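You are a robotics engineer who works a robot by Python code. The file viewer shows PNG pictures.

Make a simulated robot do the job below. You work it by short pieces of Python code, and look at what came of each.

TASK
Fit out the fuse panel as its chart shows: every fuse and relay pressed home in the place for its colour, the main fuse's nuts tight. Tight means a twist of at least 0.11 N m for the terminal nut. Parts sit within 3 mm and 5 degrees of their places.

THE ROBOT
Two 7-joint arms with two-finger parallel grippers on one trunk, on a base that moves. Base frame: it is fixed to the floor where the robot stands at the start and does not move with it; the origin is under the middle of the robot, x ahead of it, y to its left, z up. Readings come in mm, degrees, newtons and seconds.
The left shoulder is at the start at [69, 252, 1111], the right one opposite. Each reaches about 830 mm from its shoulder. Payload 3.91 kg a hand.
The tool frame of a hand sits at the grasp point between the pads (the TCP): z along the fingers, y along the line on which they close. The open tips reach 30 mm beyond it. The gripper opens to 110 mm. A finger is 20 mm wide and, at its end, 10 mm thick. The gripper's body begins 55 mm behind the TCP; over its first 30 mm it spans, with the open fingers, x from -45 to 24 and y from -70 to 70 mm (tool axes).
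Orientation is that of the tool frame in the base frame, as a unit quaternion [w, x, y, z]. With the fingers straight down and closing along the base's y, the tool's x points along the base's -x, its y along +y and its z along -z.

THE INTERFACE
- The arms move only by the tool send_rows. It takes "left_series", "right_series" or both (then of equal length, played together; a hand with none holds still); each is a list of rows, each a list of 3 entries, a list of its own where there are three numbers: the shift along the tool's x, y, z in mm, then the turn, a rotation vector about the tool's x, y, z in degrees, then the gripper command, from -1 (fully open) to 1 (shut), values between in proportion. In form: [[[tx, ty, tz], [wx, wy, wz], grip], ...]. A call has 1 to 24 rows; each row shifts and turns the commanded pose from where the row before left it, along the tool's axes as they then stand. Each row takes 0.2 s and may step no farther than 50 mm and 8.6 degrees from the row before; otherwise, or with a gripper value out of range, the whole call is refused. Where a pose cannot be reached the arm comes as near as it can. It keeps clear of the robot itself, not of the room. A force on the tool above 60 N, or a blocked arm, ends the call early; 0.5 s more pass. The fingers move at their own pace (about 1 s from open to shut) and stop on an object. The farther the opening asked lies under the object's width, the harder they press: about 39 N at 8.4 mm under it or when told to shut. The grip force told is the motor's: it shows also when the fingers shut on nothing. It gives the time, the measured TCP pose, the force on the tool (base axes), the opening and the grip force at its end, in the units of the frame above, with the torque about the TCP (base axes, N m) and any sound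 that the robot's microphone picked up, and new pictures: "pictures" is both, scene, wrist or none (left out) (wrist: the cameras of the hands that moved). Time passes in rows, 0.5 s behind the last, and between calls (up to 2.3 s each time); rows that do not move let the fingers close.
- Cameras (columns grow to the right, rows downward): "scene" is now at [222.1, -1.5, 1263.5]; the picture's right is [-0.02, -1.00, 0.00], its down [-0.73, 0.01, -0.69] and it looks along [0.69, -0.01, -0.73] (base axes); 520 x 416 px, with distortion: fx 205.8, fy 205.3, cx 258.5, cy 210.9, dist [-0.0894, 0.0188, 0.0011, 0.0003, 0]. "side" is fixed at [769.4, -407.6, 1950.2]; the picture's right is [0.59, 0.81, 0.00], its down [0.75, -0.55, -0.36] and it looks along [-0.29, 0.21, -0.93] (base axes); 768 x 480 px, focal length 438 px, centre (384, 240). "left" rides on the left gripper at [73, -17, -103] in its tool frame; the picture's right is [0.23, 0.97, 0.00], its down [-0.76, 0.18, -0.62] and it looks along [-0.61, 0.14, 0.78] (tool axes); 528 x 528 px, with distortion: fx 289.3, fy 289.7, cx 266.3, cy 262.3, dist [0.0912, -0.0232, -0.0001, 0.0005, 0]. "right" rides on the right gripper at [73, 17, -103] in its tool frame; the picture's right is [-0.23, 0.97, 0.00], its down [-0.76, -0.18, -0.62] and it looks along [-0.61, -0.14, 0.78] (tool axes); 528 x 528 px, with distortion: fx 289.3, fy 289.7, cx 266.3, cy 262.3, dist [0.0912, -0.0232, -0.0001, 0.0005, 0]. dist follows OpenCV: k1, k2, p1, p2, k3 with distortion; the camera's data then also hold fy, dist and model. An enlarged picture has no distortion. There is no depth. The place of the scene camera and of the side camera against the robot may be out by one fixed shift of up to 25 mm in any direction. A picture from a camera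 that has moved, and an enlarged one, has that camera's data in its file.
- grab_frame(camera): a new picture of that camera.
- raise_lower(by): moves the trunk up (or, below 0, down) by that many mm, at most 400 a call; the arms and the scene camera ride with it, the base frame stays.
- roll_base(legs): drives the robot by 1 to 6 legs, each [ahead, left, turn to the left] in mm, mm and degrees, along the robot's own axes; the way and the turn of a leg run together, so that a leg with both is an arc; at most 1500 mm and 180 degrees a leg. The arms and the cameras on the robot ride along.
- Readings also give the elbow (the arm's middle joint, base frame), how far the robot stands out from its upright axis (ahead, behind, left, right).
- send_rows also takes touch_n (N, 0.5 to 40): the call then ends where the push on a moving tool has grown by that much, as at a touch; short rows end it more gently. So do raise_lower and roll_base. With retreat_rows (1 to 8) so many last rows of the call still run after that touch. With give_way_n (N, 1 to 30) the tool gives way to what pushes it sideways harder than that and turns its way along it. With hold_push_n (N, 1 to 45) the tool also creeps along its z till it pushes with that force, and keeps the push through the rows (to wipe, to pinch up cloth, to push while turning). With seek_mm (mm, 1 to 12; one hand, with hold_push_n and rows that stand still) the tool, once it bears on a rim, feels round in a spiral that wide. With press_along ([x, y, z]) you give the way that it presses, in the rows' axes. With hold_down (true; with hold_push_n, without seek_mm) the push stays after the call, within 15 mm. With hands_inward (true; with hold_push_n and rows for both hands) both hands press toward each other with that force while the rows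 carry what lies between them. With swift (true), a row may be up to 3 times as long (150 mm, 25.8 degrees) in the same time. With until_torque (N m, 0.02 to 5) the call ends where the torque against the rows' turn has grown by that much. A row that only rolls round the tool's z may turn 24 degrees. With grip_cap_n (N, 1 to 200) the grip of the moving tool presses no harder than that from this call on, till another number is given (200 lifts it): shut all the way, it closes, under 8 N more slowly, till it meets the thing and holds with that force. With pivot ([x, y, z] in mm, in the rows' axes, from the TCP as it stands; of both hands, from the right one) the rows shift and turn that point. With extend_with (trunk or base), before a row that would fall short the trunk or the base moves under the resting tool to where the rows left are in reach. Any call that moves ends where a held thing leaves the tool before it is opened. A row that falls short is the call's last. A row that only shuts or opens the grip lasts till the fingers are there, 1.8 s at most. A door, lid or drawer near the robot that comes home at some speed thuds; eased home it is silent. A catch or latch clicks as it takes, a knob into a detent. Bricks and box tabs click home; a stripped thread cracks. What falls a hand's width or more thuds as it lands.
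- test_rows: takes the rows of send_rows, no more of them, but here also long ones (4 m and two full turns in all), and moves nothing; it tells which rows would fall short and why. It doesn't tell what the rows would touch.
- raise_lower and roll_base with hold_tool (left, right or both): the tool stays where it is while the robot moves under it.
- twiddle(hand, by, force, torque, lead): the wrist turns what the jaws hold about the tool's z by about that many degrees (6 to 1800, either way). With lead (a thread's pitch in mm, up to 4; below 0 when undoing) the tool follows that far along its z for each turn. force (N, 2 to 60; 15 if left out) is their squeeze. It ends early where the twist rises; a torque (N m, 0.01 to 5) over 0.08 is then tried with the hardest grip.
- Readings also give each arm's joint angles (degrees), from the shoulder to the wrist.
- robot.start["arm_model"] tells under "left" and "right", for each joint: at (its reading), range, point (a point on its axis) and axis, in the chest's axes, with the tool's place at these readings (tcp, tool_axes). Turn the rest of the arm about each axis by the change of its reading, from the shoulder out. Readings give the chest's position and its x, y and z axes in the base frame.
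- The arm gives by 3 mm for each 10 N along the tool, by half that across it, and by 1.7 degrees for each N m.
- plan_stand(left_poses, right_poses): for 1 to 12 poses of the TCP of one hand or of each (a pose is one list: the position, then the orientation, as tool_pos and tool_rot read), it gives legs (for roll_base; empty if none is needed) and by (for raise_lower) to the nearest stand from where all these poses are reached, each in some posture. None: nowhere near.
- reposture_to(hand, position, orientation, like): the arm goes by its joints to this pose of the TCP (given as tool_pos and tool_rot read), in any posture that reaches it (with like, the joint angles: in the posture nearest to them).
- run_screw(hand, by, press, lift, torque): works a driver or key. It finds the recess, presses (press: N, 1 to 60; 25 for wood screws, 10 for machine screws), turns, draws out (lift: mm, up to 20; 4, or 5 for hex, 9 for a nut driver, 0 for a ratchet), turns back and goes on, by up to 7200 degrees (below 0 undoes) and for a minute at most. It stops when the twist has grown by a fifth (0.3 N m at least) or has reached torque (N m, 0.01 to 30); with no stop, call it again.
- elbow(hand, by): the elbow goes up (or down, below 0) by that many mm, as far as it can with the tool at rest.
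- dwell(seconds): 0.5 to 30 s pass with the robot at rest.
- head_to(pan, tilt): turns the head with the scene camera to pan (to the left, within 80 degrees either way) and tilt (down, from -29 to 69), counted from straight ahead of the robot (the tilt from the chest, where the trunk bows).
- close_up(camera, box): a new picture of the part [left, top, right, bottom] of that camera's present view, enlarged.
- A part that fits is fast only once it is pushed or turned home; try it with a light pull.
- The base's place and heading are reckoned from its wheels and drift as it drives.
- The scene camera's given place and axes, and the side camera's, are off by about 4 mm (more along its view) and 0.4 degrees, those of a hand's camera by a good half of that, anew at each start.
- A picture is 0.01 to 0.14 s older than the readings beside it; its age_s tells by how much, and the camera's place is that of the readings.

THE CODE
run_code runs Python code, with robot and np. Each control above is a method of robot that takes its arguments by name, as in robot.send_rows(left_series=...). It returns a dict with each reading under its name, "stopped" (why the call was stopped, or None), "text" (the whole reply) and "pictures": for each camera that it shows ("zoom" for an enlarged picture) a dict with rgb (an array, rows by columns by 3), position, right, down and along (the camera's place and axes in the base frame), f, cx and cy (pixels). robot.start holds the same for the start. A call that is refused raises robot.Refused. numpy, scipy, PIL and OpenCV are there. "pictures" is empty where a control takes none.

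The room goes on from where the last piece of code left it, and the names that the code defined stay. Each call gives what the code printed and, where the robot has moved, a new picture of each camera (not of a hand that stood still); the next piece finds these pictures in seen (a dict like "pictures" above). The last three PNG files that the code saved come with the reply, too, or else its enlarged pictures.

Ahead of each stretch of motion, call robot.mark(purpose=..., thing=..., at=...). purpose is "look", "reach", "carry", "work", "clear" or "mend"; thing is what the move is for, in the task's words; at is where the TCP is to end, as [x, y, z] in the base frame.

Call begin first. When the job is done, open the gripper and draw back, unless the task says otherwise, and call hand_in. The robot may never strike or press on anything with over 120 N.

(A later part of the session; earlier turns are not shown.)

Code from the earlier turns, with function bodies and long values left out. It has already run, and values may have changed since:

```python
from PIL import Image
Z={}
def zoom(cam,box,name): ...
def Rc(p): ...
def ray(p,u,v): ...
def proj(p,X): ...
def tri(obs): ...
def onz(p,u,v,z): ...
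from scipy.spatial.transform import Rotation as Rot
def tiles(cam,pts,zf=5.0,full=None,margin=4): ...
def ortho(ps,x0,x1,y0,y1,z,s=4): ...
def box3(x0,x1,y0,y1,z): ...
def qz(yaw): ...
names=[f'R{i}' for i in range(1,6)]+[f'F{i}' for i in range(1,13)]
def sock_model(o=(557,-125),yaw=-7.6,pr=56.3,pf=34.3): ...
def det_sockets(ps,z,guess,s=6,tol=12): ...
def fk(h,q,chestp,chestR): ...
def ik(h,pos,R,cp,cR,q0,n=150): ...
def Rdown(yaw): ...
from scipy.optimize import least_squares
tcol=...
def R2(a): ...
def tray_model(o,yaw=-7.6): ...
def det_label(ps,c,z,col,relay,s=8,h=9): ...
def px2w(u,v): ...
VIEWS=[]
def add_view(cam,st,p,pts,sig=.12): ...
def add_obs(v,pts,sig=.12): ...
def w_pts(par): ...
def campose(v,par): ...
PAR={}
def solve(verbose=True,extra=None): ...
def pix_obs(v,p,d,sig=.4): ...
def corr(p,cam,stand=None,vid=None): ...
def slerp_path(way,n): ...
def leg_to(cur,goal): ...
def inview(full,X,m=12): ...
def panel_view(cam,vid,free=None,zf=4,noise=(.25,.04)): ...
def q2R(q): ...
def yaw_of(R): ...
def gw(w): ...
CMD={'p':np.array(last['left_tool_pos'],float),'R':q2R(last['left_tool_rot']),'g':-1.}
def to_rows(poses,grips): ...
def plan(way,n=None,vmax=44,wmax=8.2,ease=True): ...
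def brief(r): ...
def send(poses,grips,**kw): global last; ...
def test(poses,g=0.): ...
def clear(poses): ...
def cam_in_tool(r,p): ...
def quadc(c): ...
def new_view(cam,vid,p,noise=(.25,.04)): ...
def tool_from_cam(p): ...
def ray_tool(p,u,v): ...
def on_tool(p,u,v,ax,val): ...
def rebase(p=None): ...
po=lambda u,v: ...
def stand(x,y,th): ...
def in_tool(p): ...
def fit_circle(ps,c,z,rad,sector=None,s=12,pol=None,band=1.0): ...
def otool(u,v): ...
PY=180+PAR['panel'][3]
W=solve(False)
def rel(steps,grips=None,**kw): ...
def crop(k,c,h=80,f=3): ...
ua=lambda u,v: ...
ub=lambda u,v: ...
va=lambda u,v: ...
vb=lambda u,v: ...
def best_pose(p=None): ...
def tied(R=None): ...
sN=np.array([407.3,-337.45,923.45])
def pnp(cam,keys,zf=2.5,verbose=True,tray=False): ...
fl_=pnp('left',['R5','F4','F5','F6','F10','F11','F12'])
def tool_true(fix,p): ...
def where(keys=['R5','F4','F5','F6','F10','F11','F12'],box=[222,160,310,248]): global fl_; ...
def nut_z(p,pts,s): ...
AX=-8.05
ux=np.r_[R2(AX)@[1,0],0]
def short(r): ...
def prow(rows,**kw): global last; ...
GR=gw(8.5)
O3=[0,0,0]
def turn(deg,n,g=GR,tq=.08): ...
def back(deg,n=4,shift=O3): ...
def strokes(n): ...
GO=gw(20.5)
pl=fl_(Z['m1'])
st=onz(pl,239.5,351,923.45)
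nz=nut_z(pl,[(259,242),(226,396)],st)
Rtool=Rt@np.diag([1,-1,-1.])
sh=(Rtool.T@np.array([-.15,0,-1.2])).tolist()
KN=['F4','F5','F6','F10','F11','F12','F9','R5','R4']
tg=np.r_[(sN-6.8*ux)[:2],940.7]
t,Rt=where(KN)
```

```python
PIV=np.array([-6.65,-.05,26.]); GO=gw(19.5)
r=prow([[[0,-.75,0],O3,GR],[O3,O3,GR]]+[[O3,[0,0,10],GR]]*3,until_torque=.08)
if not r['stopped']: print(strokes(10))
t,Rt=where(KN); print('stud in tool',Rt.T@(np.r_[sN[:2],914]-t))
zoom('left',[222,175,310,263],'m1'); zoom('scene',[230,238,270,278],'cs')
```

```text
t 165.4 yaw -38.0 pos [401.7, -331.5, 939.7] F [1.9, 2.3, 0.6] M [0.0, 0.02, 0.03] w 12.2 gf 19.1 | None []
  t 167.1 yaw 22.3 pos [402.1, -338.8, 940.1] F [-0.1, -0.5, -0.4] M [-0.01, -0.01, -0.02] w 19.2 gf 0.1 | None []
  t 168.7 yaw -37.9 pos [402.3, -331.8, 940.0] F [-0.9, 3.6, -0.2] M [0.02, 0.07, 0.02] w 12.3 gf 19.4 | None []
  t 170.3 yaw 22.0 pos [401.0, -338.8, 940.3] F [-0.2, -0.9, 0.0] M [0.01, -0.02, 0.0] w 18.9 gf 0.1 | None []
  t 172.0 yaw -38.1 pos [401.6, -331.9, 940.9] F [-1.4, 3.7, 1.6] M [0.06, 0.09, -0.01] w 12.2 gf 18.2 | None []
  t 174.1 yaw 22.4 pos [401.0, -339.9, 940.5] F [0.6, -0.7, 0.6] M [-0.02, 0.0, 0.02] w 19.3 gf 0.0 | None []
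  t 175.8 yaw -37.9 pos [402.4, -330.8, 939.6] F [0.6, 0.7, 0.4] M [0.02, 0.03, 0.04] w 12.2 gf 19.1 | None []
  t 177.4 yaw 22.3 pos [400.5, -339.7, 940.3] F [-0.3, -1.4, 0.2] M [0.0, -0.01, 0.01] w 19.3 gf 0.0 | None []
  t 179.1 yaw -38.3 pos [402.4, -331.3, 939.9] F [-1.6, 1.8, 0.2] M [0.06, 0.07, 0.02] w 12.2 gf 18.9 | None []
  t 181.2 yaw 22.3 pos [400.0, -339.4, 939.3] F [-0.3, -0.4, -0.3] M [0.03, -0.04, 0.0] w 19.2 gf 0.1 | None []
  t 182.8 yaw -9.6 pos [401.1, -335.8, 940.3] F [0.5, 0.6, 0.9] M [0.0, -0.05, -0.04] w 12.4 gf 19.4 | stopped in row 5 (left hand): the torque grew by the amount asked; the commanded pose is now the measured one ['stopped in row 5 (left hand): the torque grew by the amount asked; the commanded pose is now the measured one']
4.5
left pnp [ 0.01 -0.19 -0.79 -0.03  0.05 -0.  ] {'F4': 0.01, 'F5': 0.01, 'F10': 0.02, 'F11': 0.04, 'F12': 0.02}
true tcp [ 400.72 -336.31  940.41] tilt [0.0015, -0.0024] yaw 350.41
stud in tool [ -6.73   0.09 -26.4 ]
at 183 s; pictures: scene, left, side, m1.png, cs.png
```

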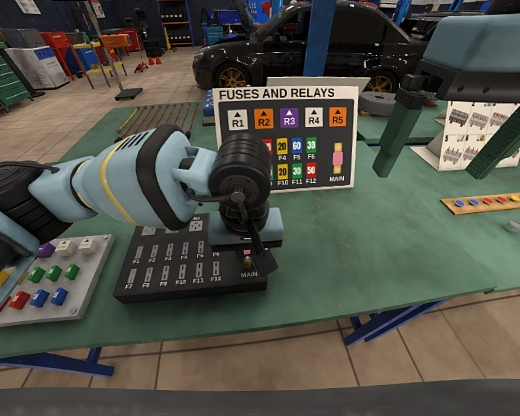

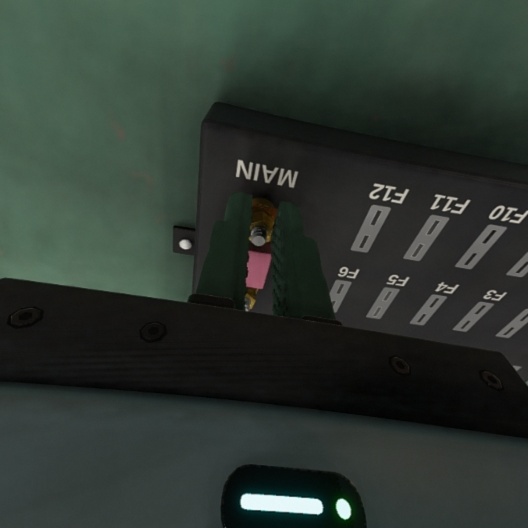

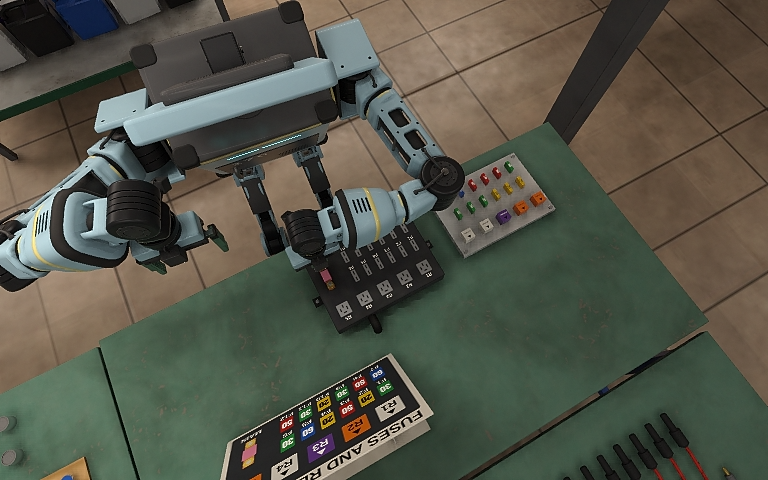

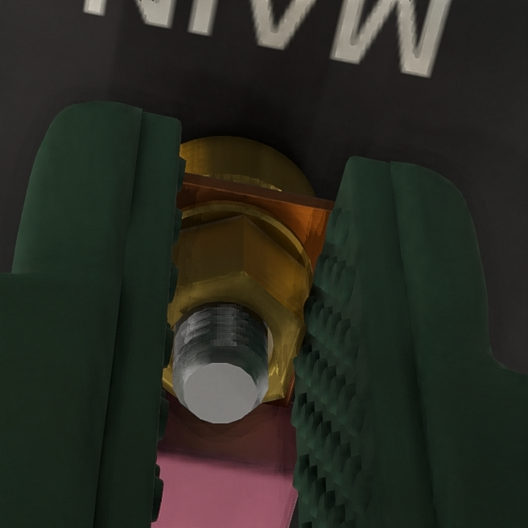

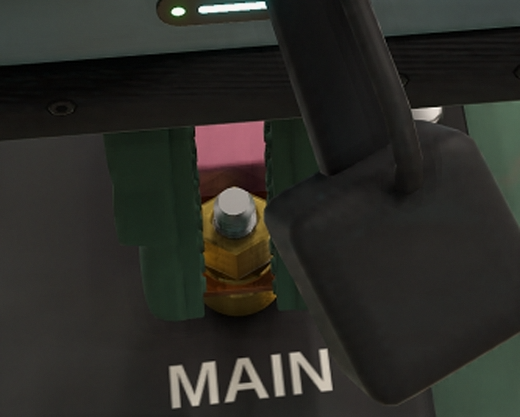

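```python
PIV=np.array([-6.7,-.05,26.])
r=prow([[O3,O3,1.]]+[[O3,[0,0,1.3],1.]]*12,until_torque=.25)
zoom('left',[232,195,292,255],'b')
```

```text
t 188.4 yaw -23.0 pos [402.3, -334.0, 940.5] F [0.1, -0.3, 0.8] M [-0.01, 0.06, 0.06] w 11.8 gf 38.7 | stopped in row 13 (left hand): the torque grew by the amount asked; the commanded pose is now the measured one ['stopped in row 13 (left hand): the torque grew by the amount asked; the commanded pose is now the measured one']
at 188 s; pictures: scene, left, side, b.png
```

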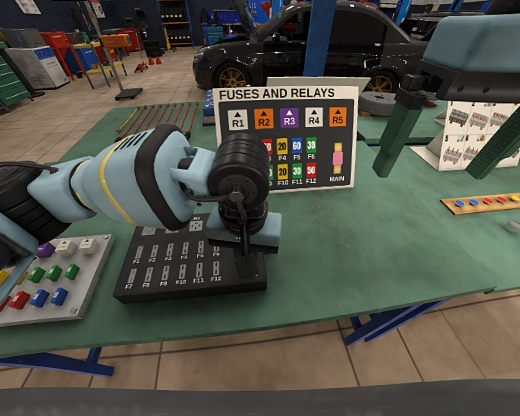

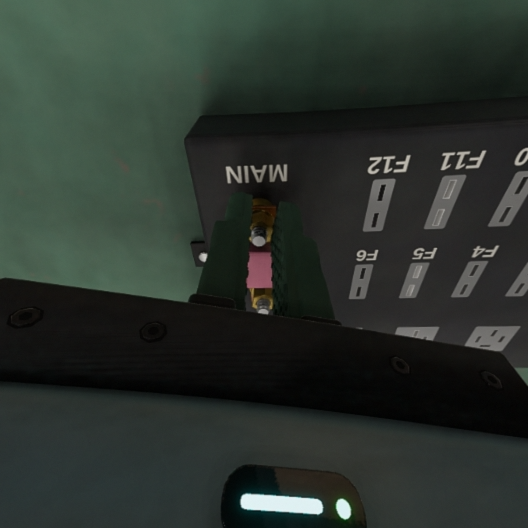

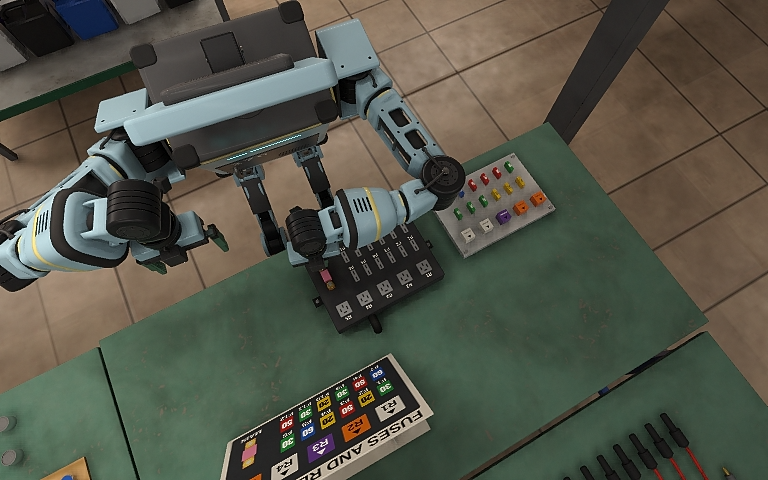

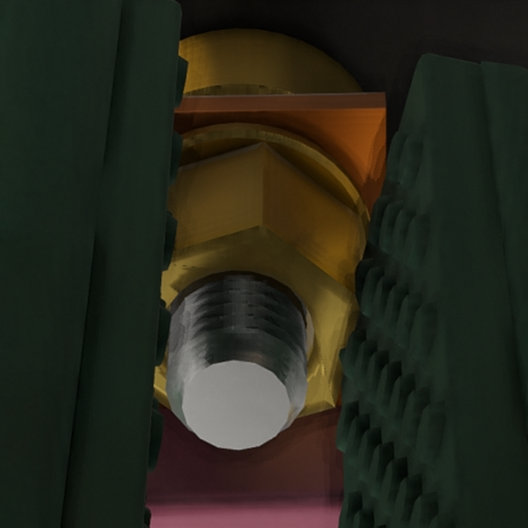

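```python
t,Rt=where(KN); CMD.update(p=t.copy(),R=Rt@np.diag([1,-1,-1.]))
robot.mark(purpose='clear',thing='terminal nut',at=[t[0],t[1],965])
r=send([(CMD['p'],CMD['R'])],gw(24))
y0=yaw_of(CMD['R']); c=W['TR3']-6.5*ux; print(c)
robot.mark(purpose='reach',thing='relay (orange)',at=[c[0],c[1],908])
ps=plan([((t[0],t[1]+1,960),y0+3),((455,-200,985),40),((560,120,975),140),((c[0],c[1],942),PY)],n=24,ease=False); 
rows=to_rows(ps,[0]*24); print([(round(np.linalg.norm(r[0])),round(float(np.linalg.norm(r[1])),1)) for r in rows]); test(ps)
```

```text
left pnp [ 1.42 -1.14  0.78 -0.06  0.03 -0.03] {'F4': 0.01, 'F5': 0.01, 'F6': 0.01, 'F11': 0.04, 'F12': 0.04}
true tcp [ 400.9  -334.85  940.39] tilt [0.0023, -0.0018] yaw 336.96
t 189.0 stopped None | pos [ 402.3 -334.1  940.6] cmd [ 400.9  -334.85  940.39] yaw -23.0 z [-0.002, 0.002] F [-0.4, 0.3, 0.0] M [0.04, -0.05, -0.01] w 24.0 gf 0.0
   >> left joints allow a turn about the tool's z of: [70.0, -270.0]
[576.   185.04 894.75]
[(25, 7.2), (14, 8.2), (18, 8.2), (21, 8.2), (23, 8.2), (24, 8.2), (24, 8.2), (23, 8.2), (24, 8.2), (27, 8.2), (28, 8.2), (30, 8.2), (30, 8.2), (31, 8.2), (30, 8.2), (30, 8.2), (28, 8.2), (27, 8.2), (25, 8.2), (22, 8.2), (20, 8.2), (20, 8.2), (19, 8.2), (19, 8.2)]
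every row is in reach
at 189 s; pictures: scene, left, side, m1.png
```

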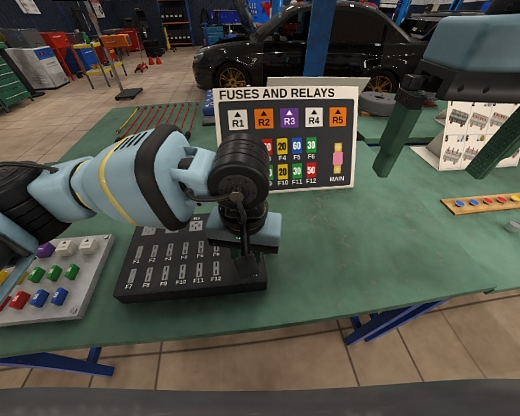

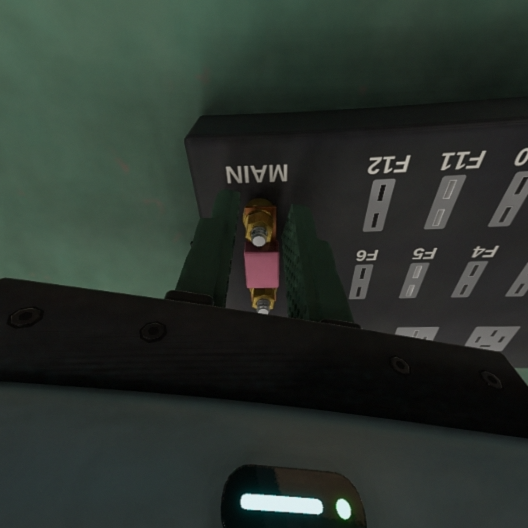

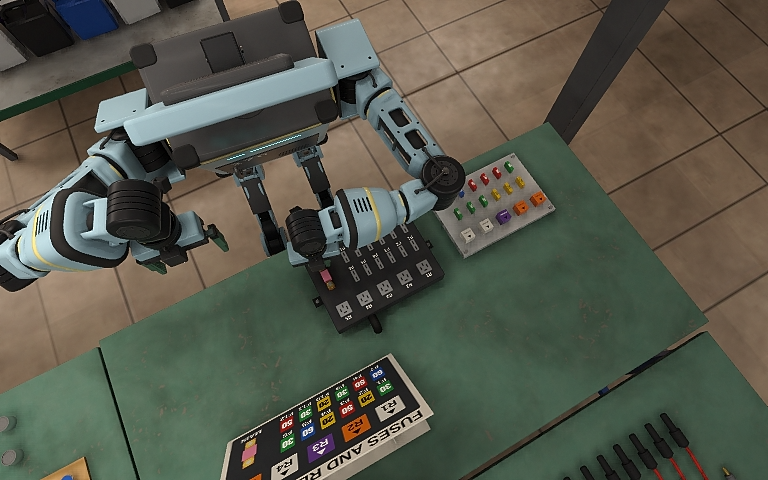

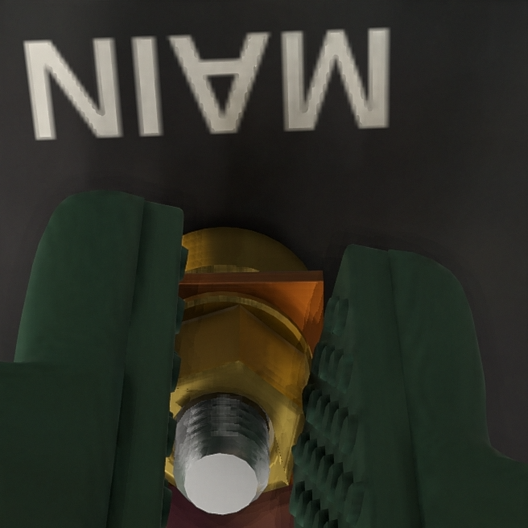

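```python
print(ps[0][0]-CMD['p'])
r=send(ps,[gw(24)]*2+list(np.linspace(gw(24),gw(42),10))+[gw(42)]*12)
print(best_pose()[2],r['left_joint angles'],r['left_elbow'])
zoom('left',[200,110,340,250],'m1'); zoom('scene',[228,222,268,272],'cs'); zoom('right',[430,60,518,148],'rs')
```

```text
[ 0.62  4.06 24.2 ]
t 194.3 stopped None | pos [574.3 187.2 941.2] cmd [576.   185.04 942.  ] yaw 172.1 z [-0.004, -0.004] F [0.1, -0.4, 1.1] M [0.03, 0.01, 0.03] w 41.9 gf 0.0
   >> left joints allow a turn about the tool's z of: [180.0, -150.0]
[[574.36 187.75 941.75]
 [574.3  187.2  941.2 ]
 [573.95 187.55 941.42]] [107.2, 82.9, -74.4, 90.4, -91.1, 94.5, 13.8] [279.6, 274.5, 1108.5]
at 194 s; pictures: scene, left, side, m1.png, cs.png, rs.png
```

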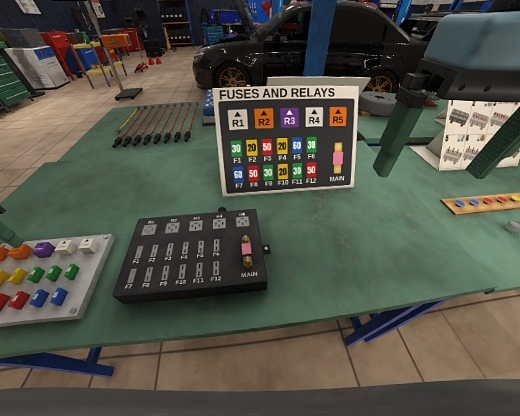

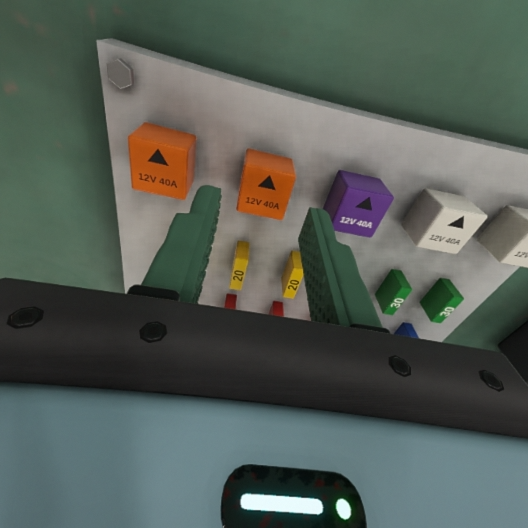

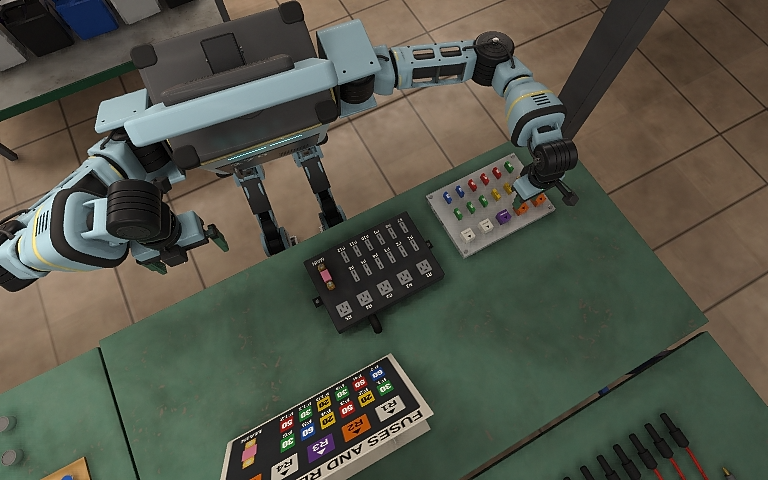

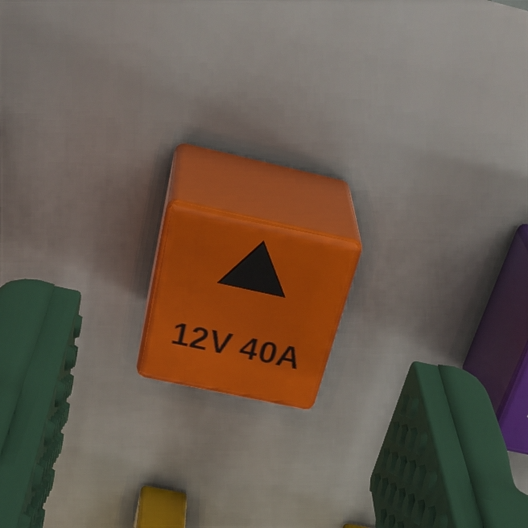

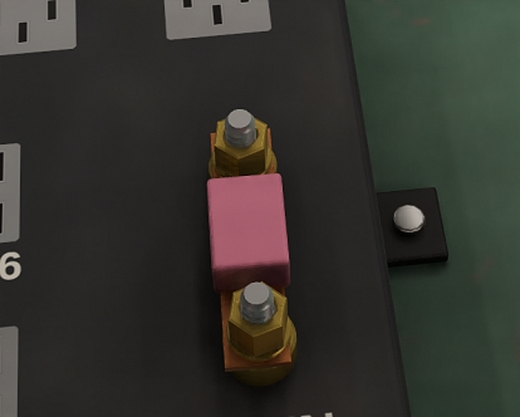

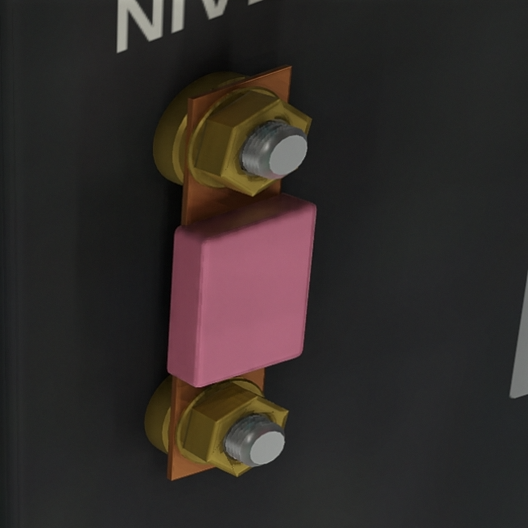

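```python
def tray_det(cam,keys,zf=2.5,fix=None):
    full=robot.grab_frame(camera=cam)['pictures'][cam]; cf=corr(full,cam)
    ks=[k for k in keys if inview(cf,W[k],14)[0]]
    pts=np.array([W[k]+[a,b,0] for k in ks for a in(-13,13) for b in (-11,11)])
    raw=tiles(cam,pts,zf,full); ts=[corr(p,cam) for p in raw]; out={}
    for k in ks:
        r=det_label(ts,W[k],W[k][2],tcol[k],k[1]=='R')
        if r is not None: out[k]=r
    return out,ts,raw
def uncorr_pts(d,ts,raw):
    return {k:onz(raw[0],*proj(ts[0],x[0])[0],x[0][2]) for k,x in d.items()}
d,ts,raw=tray_det('left',['TR4','TR3','TR2','TR1','TM4','TM1','TM0']); print({k:((x[0]-W[k])[:2].round(2).tolist(),round(x[1])) for k,x in d.items()})
tl6=raw; v=new_view('left','l6',raw[0],(.8,.1)); add_obs(v,uncorr_pts(d,ts,raw),.1)
vs,_=panel_view('scene','s5',noise=(.8,.1))
d,ts,raw=tray_det('scene',['TR0','TR1','TR2','TM0','TM1','TM2','TN0','TN1','TN2'],5); print({k:((x[0]-W[k])[:2].round(2).tolist(),round(x[1])) for k,x in d.items()})
add_obs(vs,uncorr_pts(d,ts,raw),.2)
Wold=W; W=solve()
print(PAR['v_l6'])
pl=corr(Z['m1'],'left',vid='l6'); c=W['TR3']
def rect_view(ps,c,z,hx,hy,yaw,s=12):
    "top view in axes turned by yaw about c"
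    Rz=Rot.from_euler('z',yaw,degrees=True).as_matrix(); qs=[]
    for p in ps:
        q=dict(p); q.update(position=Rz.T@(p['position']-np.r_[c[:2],0]),right=Rz.T@p['right'],down=Rz.T@p['down'],along=Rz.T@p['along']); qs.append(q)
    return ortho(qs,-hx,hx,-hy,hy,z,s)
Image.fromarray(rect_view([pl],c,c[2],30,25,PAR['tray'][3],12)).save('a.png')
```

```text
{'TR4': ([1.25, 1.17], 37), 'TR3': ([1.31, 1.4], 36), 'TR2': ([1.42, 1.65], 37), 'TR1': ([1.52, 1.91], 37), 'TM4': ([2.32, 1.73], 26), 'TM1': ([4.03, 1.52], 20)}
scene {'R1': 894, 'R2': 889, 'R3': 887, 'R4': 884, 'R5': 882, 'F1': 342, 'F2': 341, 'F3': 341, 'F4': 340, 'F5': 340, 'F6': 340, 'F7': 342, 'F8': 341, 'F9': 341, 'F10': 340, 'F11': 340, 'F12': 339}
{'TR0': ([0.01, -0.58], 38), 'TR1': ([0.05, -0.62], 38), 'TR2': ([0.0, -0.71], 37), 'TN0': ([0.01, -0.55], 42), 'TN1': ([-2.57, -0.23], 21), 'TN2': ([0.03, -0.62], 36)}
  view side 0 side0 43 rms 0.15 max 0.48 cfoot
  view scene 0 scene0 42 rms 0.28 max 1.43 ctop
  view left 0 left0 16 rms 0.09 max 0.18 TM2
  view right 0 right0 23 rms 0.20 max 0.54 sFt
  view left 1 l1 5 rms 0.03 max 0.04 R1
  view scene 1 s1 14 rms 0.02 max 0.04 R1
  view left 1 l2 4 rms 0.10 max 0.15 cfoot
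  view left 1 l3 1 rms 0.02 max 0.02 cfoot
  view scene 1 s2 18 rms 0.07 max 0.20 sNt
  view left 2 l4 10 rms 0.04 max 0.06 F9
  view scene 2 s3 16 rms 0.04 max 0.09 R3
  view right 2 r1 6 rms 0.08 max 0.13 sNt
  view left 2 l5 5 rms 0.04 max 0.05 F5
  view scene 2 s4 15 rms 0.05 max 0.08 F2
  view right 2 r2 2 rms 0.06 max 0.06 sNt
  view left 2 l6 6 rms 0.46 max 1.03 TM1
  view scene 2 s5 23 rms 0.48 max 2.29 TN1
panel [ 554.92 -129.    895.93   -8.07   56.     34.     61.96   56.02    8.  ] +- [0.57 0.58 1.55 0.08 0.02 0.01 0.03 0.03 0.03]
tray [435.41  47.67 890.4   -8.1  895.    40.02  56.    55.27  71.22 -12.01] +- [0.7  0.57 1.56 0.09 1.56 0.02 0.03 0.16 0.23 0.08]
cam_left [ 2.4  -0.34  3.56  0.13  0.01 -0.29] +- [0.56 1.02 1.29 0.08 0.08 0.08]
cam_right [-2.78  0.73 -2.39  0.02 -0.08  0.03] +- [0.8  1.14 1.4  0.1  0.09 0.1 ]
cam_side [-3.25 -9.29  7.85 -0.   -0.13 -0.07] +- [1.93 1.98 1.72 0.12 0.12 0.13]
cam_scene [ -2.94   8.53 -16.29  -0.14  -0.15   0.26] +- [0.7  1.19 1.24 0.05 0.07 0.07]
p_mh0 [ 867.52 -267.31  853.29] +- [0.67 0.87 1.68]
p_mtop [ 888.86 -281.67  863.2 ] +- [0.68 0.89 1.69]
p_cfoot [ 860.5  -346.55  853.85] +- [0.71 0.86 1.67]
p_ctop [ 820.45 -341.01 1113.87] +- [0.82 0.92 2.59]
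st_0 [ 2.53 -2.43 -0.27] +- [0.9  0.83 0.07]
p_mh1 [ 909.84 -295.68  854.24] +- [0.7  0.92 2.17]
p_sNt [ 407.55 -337.29  923.39] +- [0.59 0.57 1.56]
p_sNc [ 407.27 -337.23  902.92] +- [0.59 0.57 1.56]
p_sFt [ 457.73 -344.46  923.49] +- [0.6  0.57 1.56]
p_sFc [ 457.64 -344.36  902.8 ] +- [0.6  0.57 1.56]
st_1 [-3.08  4.73  0.82] +- [0.68 0.67 0.07]
[-0.48 -1.06  0.47 -0.03  0.16 -0.13]
at 194 s; pictures: a.png
```

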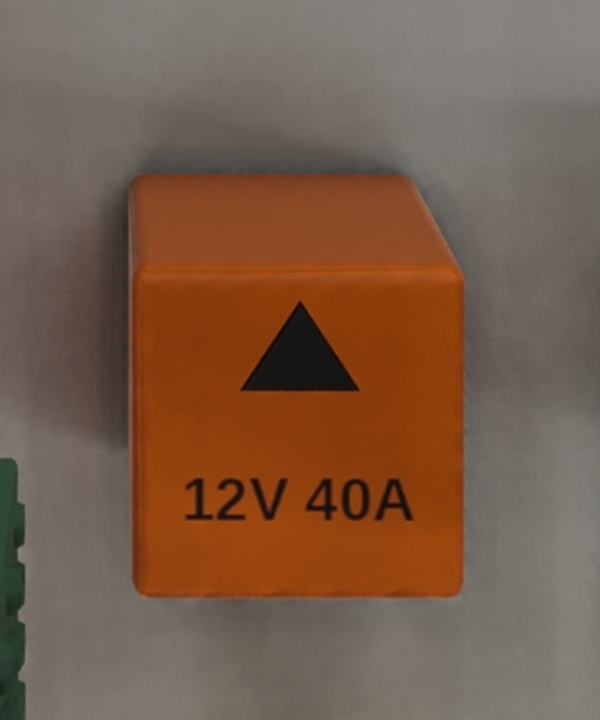

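```python
for x in VIEWS:
    if x.get('id')=='l6': x['obs'].pop('TM1',None); x['obs'].pop('TM4',None)
    if x.get('id')=='s5': x['obs'].pop('TN1',None)
W=solve(False); print(PAR['tray'],PAR['panel'],PAR['cam_left'],PAR['v_l6'])
TY=180+PAR['tray'][3]; PY=180+PAR['panel'][3]
def tray_centre(k): return W[k]-(5.9*ux if k[1]=='R' else 0)
fix6=lambda p:corr(p,'left',vid='l6')
t,Rt=tool_true(fix6,Z['m1']); print(t); CMD.update(p=t.copy(),R=Rt@np.diag([1,-1,-1.]))
c=tray_centre('TR3'); tg=np.r_[c[:2],c[2]+14]; print(tg)
ps=plan([((tg[0],tg[1],tg[2]+17),TY),(tg,TY)],n=5)
r=send(ps+[ps[-1]]*2,[gw(40),gw(38),gw(37),gw(37),gw(37),gw(37),1.])
print(best_pose()[2])
zoom('left',[205,140,335,270],'m1')
```

```text
[435.62  47.64 890.4   -8.11 894.64  40.    56.    55.03  71.51 -12.  ] [ 554.92 -129.02  895.78   -8.1    56.     34.     61.96   56.02    8.01] [ 2.34 -0.21  3.76  0.06 -0.01 -0.3 ] [-0.46 -0.9   0.45 -0.04  0.03 -0.02]
[573.85 186.8  942.24]
[577.06 185.08 908.64]
t 196.2 stopped None | pos [578.1 185.4 907.9] cmd [577.06 185.08 908.64] yaw 171.6 z [0.002, 0.002] F [0.7, 0.2, -0.1] M [0.02, -0.01, -0.01] w 26.6 gf 39.6
   >> left joints allow a turn about the tool's z of: [180.0, -150.0]
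[[576.74 185.03 908.  ]
 [578.1  185.4  907.9 ]
 [577.52 184.55 908.16]]
at 196 s; pictures: scene, left, side, m1.png
```

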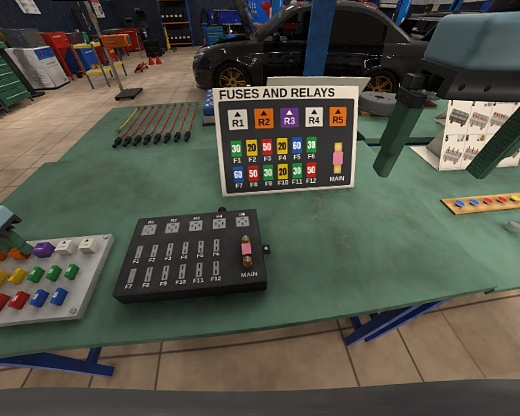

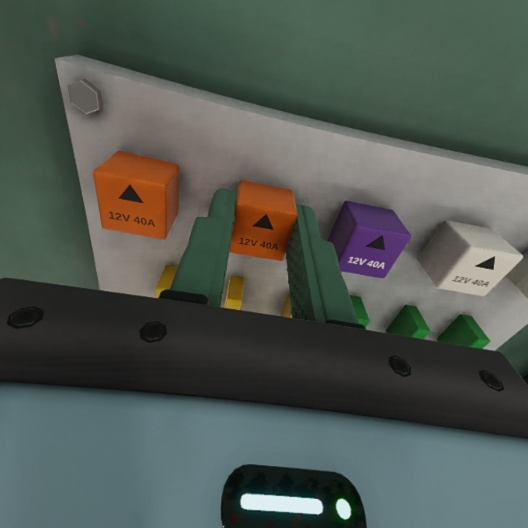

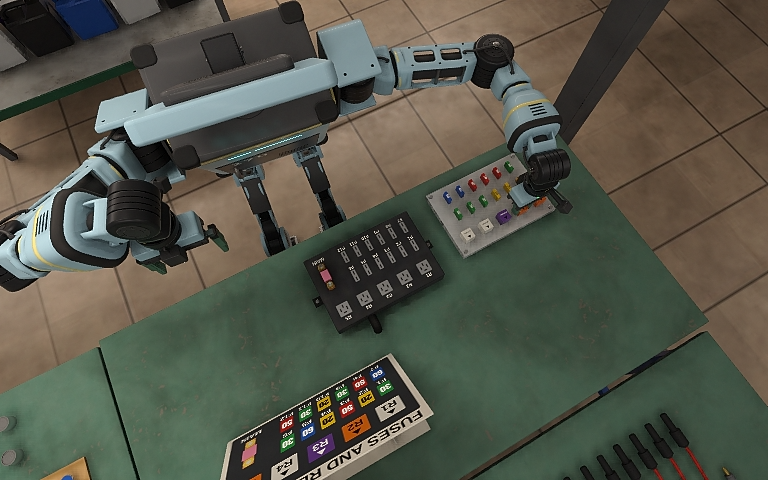

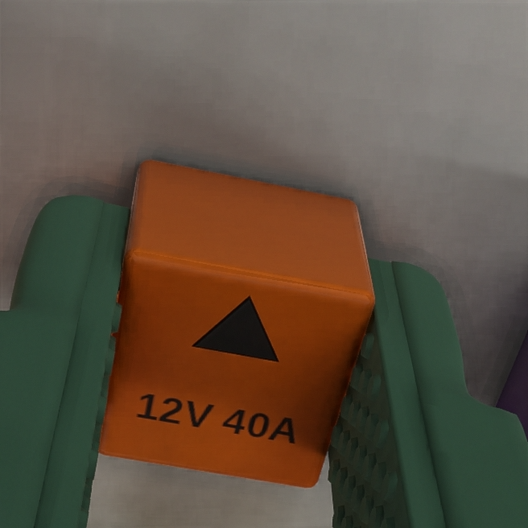

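```python
def fit_fix(cam,o,obs,sig=.07,verbose=True):
    "obs: {name:(point seen on its level, true point)}"
    ks=list(obs); D=np.array([obs[k][0]-o for k in ks]); D/=np.linalg.norm(D,axis=1)[:,None]; X=np.array([obs[k][1] for k in ks])
    def res(x):
        Dd=D@Rot.from_rotvec(np.radians(x[3:])).as_matrix().T; c=X-o-x[:3]
        return np.r_[((c-Dd*(c*Dd).sum(1)[:,None])/sig).ravel(),x[:3]/1.0,x[3:]/.1]
    f=least_squares(res,np.zeros(6),loss='soft_l1',f_scale=2); f=least_squares(res,f.x,loss='cauchy',f_scale=2)
    e=np.linalg.norm(f.fun[:-6].reshape(-1,3),axis=1)*sig
    if verbose: print('  ',cam,'pnp',f.x,dict(zip(ks,e.round(2).tolist())))
    dR=Rot.from_rotvec(np.radians(f.x[3:])).as_matrix()
    def fix(p):
        q=corr(p,cam); q.update(position=q['position']+f.x[:3],right=dR@q['right'],down=dR@q['down'],along=dR@q['along']); return q
    fix.x=f.x; fix.n=int((e<.3).sum()); return fix
pm=Z['m1']
d,ts,raw=tray_det('left',['TR4','TR3','TR2','TR1'])
fx=fit_fix('left',ts[0]['position'],{k:(x[0],W[k]) for k,x in d.items()})
t,Rt=tool_true(fx,pm); tri_tool=Rt.T@(W['TR3']-t); cen=Rt.T@(tray_centre('TR3')-t); print(t,'centre of top in tool',cen,'up',Rt.T@[0,0,1],'ux',Rt.T@ux)
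REF=in_tool(pm)
CMD.update(p=t.copy(),R=Rt@np.diag([1,-1,-1.]))
RH=25.;RB=11.5
tg=W['R5']+[0,0,RH+RB+5]-tied(Rdown(PY))@cen; print(tg)
def carry_path(tg,zc,yaw=None,lift=16):
    yaw=PY if yaw is None else yaw; p0=CMD['p'].copy(); y0=yaw_of(CMD['R'])
    out=[(p0+[0,0,z],CMD['R']) for z in (3,9,lift+2)]
    keep=dict(CMD); CMD['p']=out[-1][0]; u=(tg-p0)[:2]; L=np.linalg.norm(u); u=u/L
    rest=plan([((*(p0[:2]+u*12),max(zc-22,p0[2]+lift+12)),y0),((*(p0[:2]+u*min(70,.3*L)),zc),y0),((*(tg[:2]-u*min(50,.25*L)),max(zc,tg[2]+8)),yaw),(tg,yaw)])
    CMD.update(keep); return out+rest
ps=carry_path(tg,965); print(len(ps),[p.round().tolist() for p,_ in ps])
robot.mark(purpose='carry',thing='relay (orange) to R5',at=[tg[0],tg[1],tg[2]-RB-5])
r=send(ps,1.)
zoom('left',[205,110,345,270],'m1'); zoom('scene',[215,190,271,235],'cs'); zoom('right',[430,130,518,218],'rs')
```

```text
left pnp [ 0.47 -0.83  0.79 -0.03  0.    0.  ] {'TR4': 0.03, 'TR3': 1.18, 'TR2': 0.04, 'TR1': 0.02}
[577.2  184.14 908.79] centre of top in tool [ -0.33   0.85 -14.15] up [0. 0. 1.] ux [ 1.    0.01 -0.  ]
[ 523.57 -351.69  951.43]
18 [[577.0, 184.0, 912.0], [577.0, 184.0, 918.0], [577.0, 184.0, 927.0], [576.0, 174.0, 941.0], [573.0, 146.0, 958.0], [569.0, 106.0, 965.0], [565.0, 65.0, 965.0], [561.0, 24.0, 965.0], [557.0, -17.0, 965.0], [553.0, -58.0, 965.0], [549.0, -99.0, 965.0], [545.0, -140.0, 965.0], [541.0, -181.0, 965.0], [537.0, -222.0, 965.0], [532.0, -263.0, 965.0], [528.0, -304.0, 965.0], [525.0, -335.0, 957.0], [524.0, -352.0, 951.0]]
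t 200.3 stopped None | pos [ 526.  -351.9  950.6] cmd [ 523.57 -351.69  951.43] yaw 172.2 z [0.002, -0.002] F [0.2, -0.4, -0.4] M [-0.02, 0.01, -0.04] w 26.6 gf 38.9
   >> left joints allow a turn about the tool's z of: [240.0, -100.0]
at 200 s; pictures: scene, left, side, m1.png, cs.png, rs.png
```

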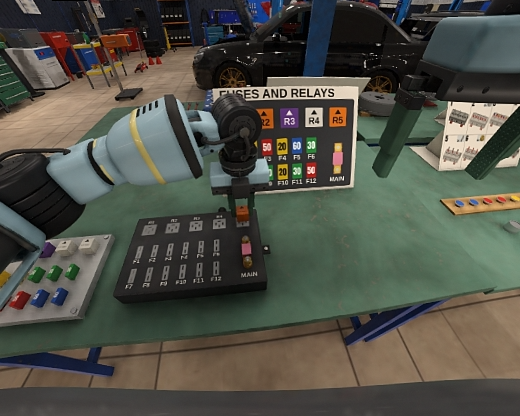

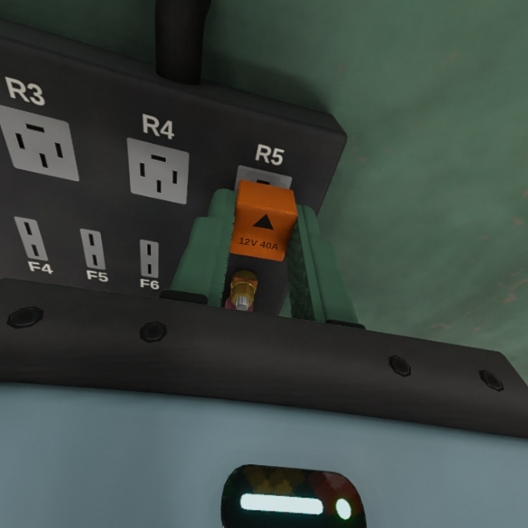

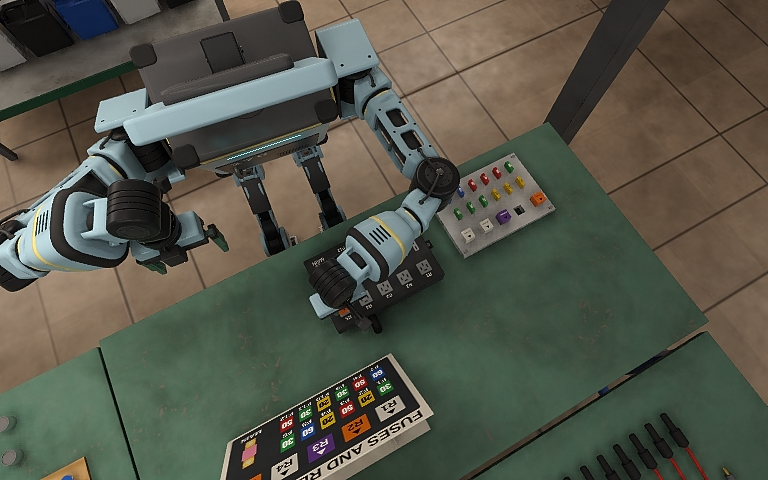

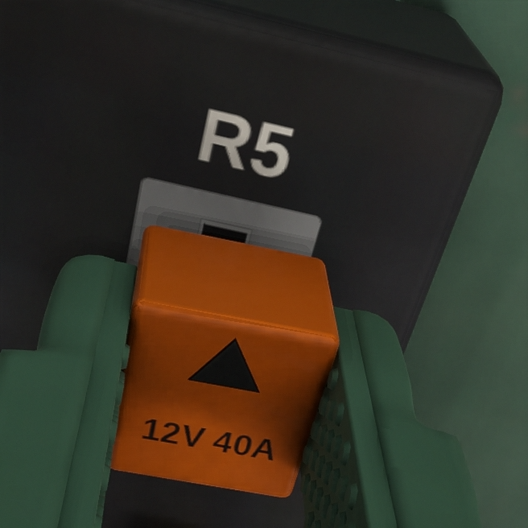

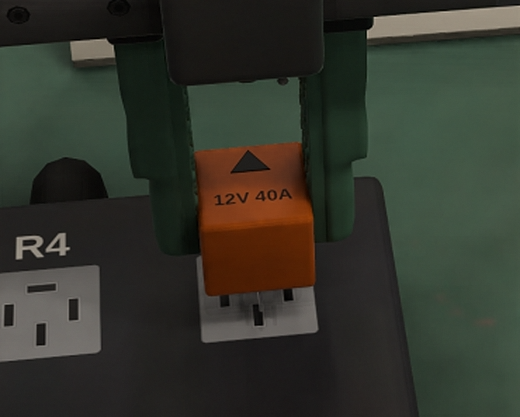

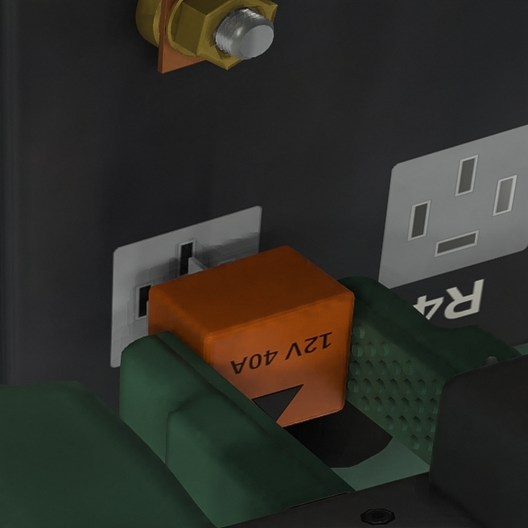

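```python
pm=Z['m1']; pt=in_tool(pm)
a=det_label([REF],[5.6,0],-14.15,'orange',True); b=det_label([pt],[5.6,0],-14.15,'orange',True); print(a,b)
fl_=pnp('left',['R4','R3','F4','F5','F6']); t,Rt=tool_true(fl_,pm); cen=b[0]-[5.9,0,0]
print(t,Rt[:,2],np.degrees(np.arctan2(Rt[1,0],Rt[0,0])),'top centre - socket',t+Rt@cen-W['R5'])
fs_=pnp('scene',[k for k in names if k not in('R5',)],4,False); psn=fs_(Z['cs'])
bs=det_label([psn],(t+Rt@b[0]),(t+Rt@b[0])[2],'orange',True); print(bs)
X,e=tri([(fl_(pm),*proj(pt,b[0])[0]),(psn,*proj(psn,bs[0])[0])]); print('triangle',X,e,Rt.T@(X-t))
fr_=pnp('right',['R4'],4); pr=fr_(Z['rs'])
for nm,u1,u2 in [('near bottom L',(204,295),(288,247)),('near bottom R',(314,288),(150,288)),('near top L',(199,232),(353,294)),('near top R',(314,224),(205,338)),('blade tip',(259,309),(189,258))]:
    X,e=tri([(psn,*u1),(pr,*u2)]); print(nm,R2(-PAR['panel'][3])@(X-W['R5'])[:2],X[2]-W['R5'][2],e)
Image.fromarray(ortho([pt],-20,32,-25,25,-14.15,12)).save('a.png')
Image.fromarray(rect_view([fl_(p) for p in [zoom('left',[110,120,210,220],'tmp')]],W['R4'],W['R4'][2],20,20,PAR['panel'][3],16)).save('b.png')
```

```text
(array([  5.09,  -0.23, -14.15]), np.float64(38.29978813559322)) (array([  5.1 ,  -0.23, -14.15]), np.float64(38.283514492753625))
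left pnp [-0.07 -0.47  0.54  0.01  0.08 -0.04] {'R4': 0.03, 'R3': 0.0, 'F4': 0.01, 'F5': 0.01, 'F6': 0.03}
[ 525.29 -351.86  950.97] [-0. -0.  1.] -7.777591745621974 top centre - socket [ 1.13 -1.16 41.04]
(array([ 530.63, -352.76,  936.83]), np.float64(39.053510802469134))
triangle [ 530.45 -352.74  937.01] [0.01 0.01] [  5.21  -0.2  -13.97]
Traceback (most recent call last):
  File "code66", line 9, in <module>
    fr_=pnp('right',['R4'],4); pr=fr_(Z['rs'])
  File "code36", line 7, in pnp
    ts=[corr(p,cam) for p in tiles(cam,pts,zf,full)]
                             ~~~~~^^^^^^^^^^^^^^^^^
  File "code5", line 7, in tiles
    uv=proj(full,pts); lo=np.maximum(uv.min(0)-margin,0); hi=np.minimum(uv.max(0)+margin,[W,H])
  File "code4", line 12, in proj
    X=np.atleast_2d(np.array(X,float)); c=(X-p['position'])@Rc(p).T
                                           ~^~~~~~~~~~~~~~
ValueError: operands could not be broadcast together with shapes (1,0) (3,)
at 200 s; pictures: 406_zoom.png, 408_zoom.png
```

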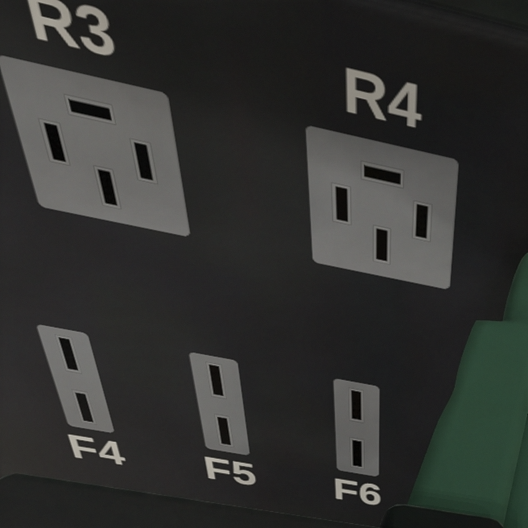

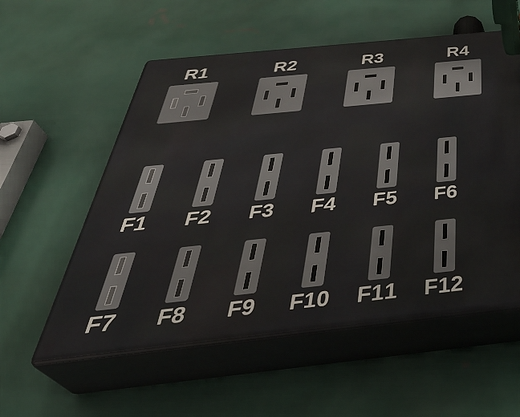

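```python
top=t+Rt@cen; uy=np.array([-ux[1],ux[0],0])
def on_plane(p,u,v,P0,n):
    o,d=ray(p,u,v); return o+d*((P0-o)@n)/(d@n)
for nm,u,off in [('near top',(257,228),-14),('near bottom',(259,291.5),-14),('blade tip',(259,309),-11)]:
    X=on_plane(psn,*u,top+off*ux,ux); print(nm,(X-top)@uy,X[2]-top[2])
Image.fromarray(ortho([pt],-20,32,-25,25,-14.15,12)).save('a.png')
Image.fromarray(rect_view([fl_(zoom('left',[110,120,210,220],'tmp'))],W['R4'],W['R4'][2],20,20,PAR['panel'][3],16)).save('b.png')
zoom('right',[450,160,480,190],'c')
```

```text
near top -0.26845874782952 -1.7752530128584567
near bottom 0.4100474610842104 -25.39412355368563
blade tip 0.7064390058540925 -35.72380788578357
at 200 s; pictures: tmp.png, b.png, c.png
```

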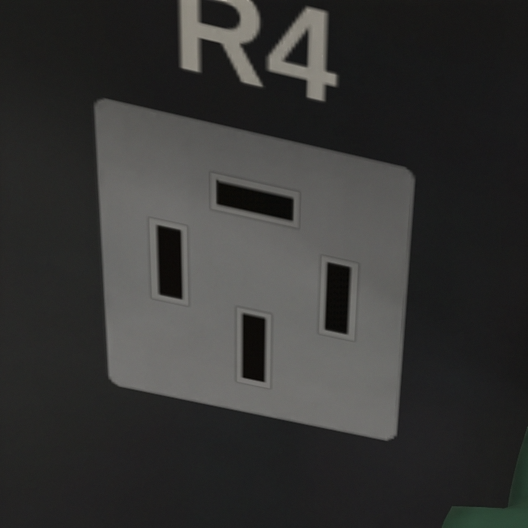

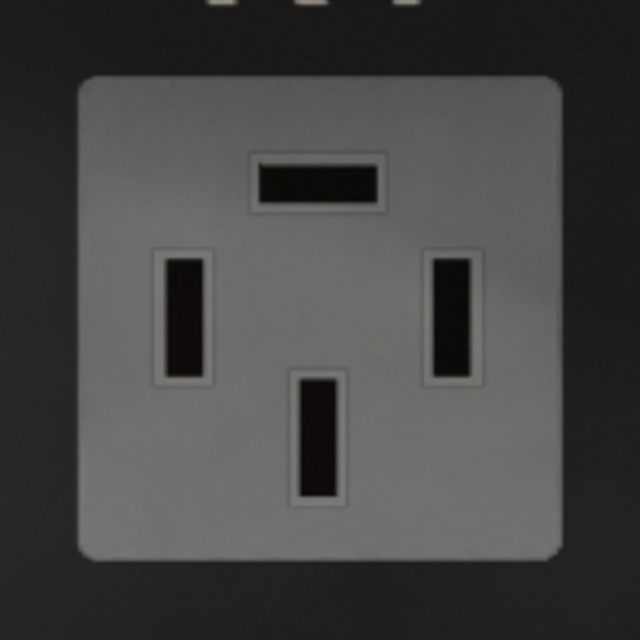

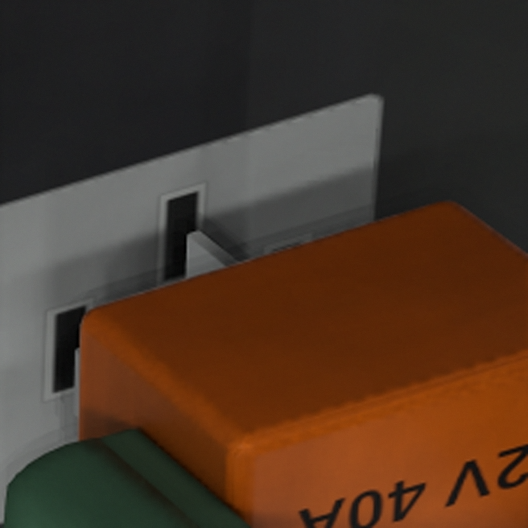

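```python
e=t+Rt@cen-W['R5']; CMD.update(p=t.copy(),R=Rt@np.diag([1,-1,-1.]))
robot.mark(purpose='work',thing='relay (orange) into R5',at=[t[0]-e[0],t[1]-e[1],t[2]-16])
Rg=Rdown(PY); p1=np.r_[W['R5'][:2],t[2]+cen[2]]-tied(Rg)@cen; print(p1-t)
ps=[(p1-[0,0,z],Rg) for z in (1,2.5,4,6,8,10,12,14,16,17.5)]
r=send(ps,1.,touch_n=6)
def state(k,keys,cen):
    global t,Rt
    t,Rt=where(keys,[205,110,345,270]); e=t+Rt@cen-W[k]; print('   part top - socket',e); return e
e=state('R5',['R4','R3','F4','F5','F6'],cen)
zoom('scene',[215,195,271,240],'cs'); zoom('right',[440,150,500,210],'rs')
```

```text
[-1.1   1.17  0.  ]
t 202.5 stopped stopped in row 9 (left hand): the force on the tool changed by as much as was asked; the commanded pose now lies on the row's line, as far along as the tool got | pos [ 525.4 -351.1  942.4] cmd [ 525.4 -351.1  942.4] yaw 171.6 z [0.0, -0.0] F [-0.2, -0.7, -1.7] M [0.01, -0.05, 0.01] w 26.6 gf 39.1
   >> left joints allow a turn about the tool's z of: [240.0, -100.0]
   >> stopped in row 9 (left hand): the force on the tool changed by as much as was asked; the commanded pose now lies on the row's line, as far along as the tool got
left pnp [ 0.35 -0.57  0.95  0.01 -0.05  0.04] {'R4': 0.06, 'R3': 0.95, 'F4': 0.03, 'F5': 0.02, 'F6': 0.05}
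true tcp [ 524.9  -350.94  941.87] tilt [-0.0037, 0.0003] yaw 171.72
   part top - socket [ 0.76 -0.26 31.94]
at 203 s; pictures: scene, left, side, m1.png, cs.png, rs.png
```

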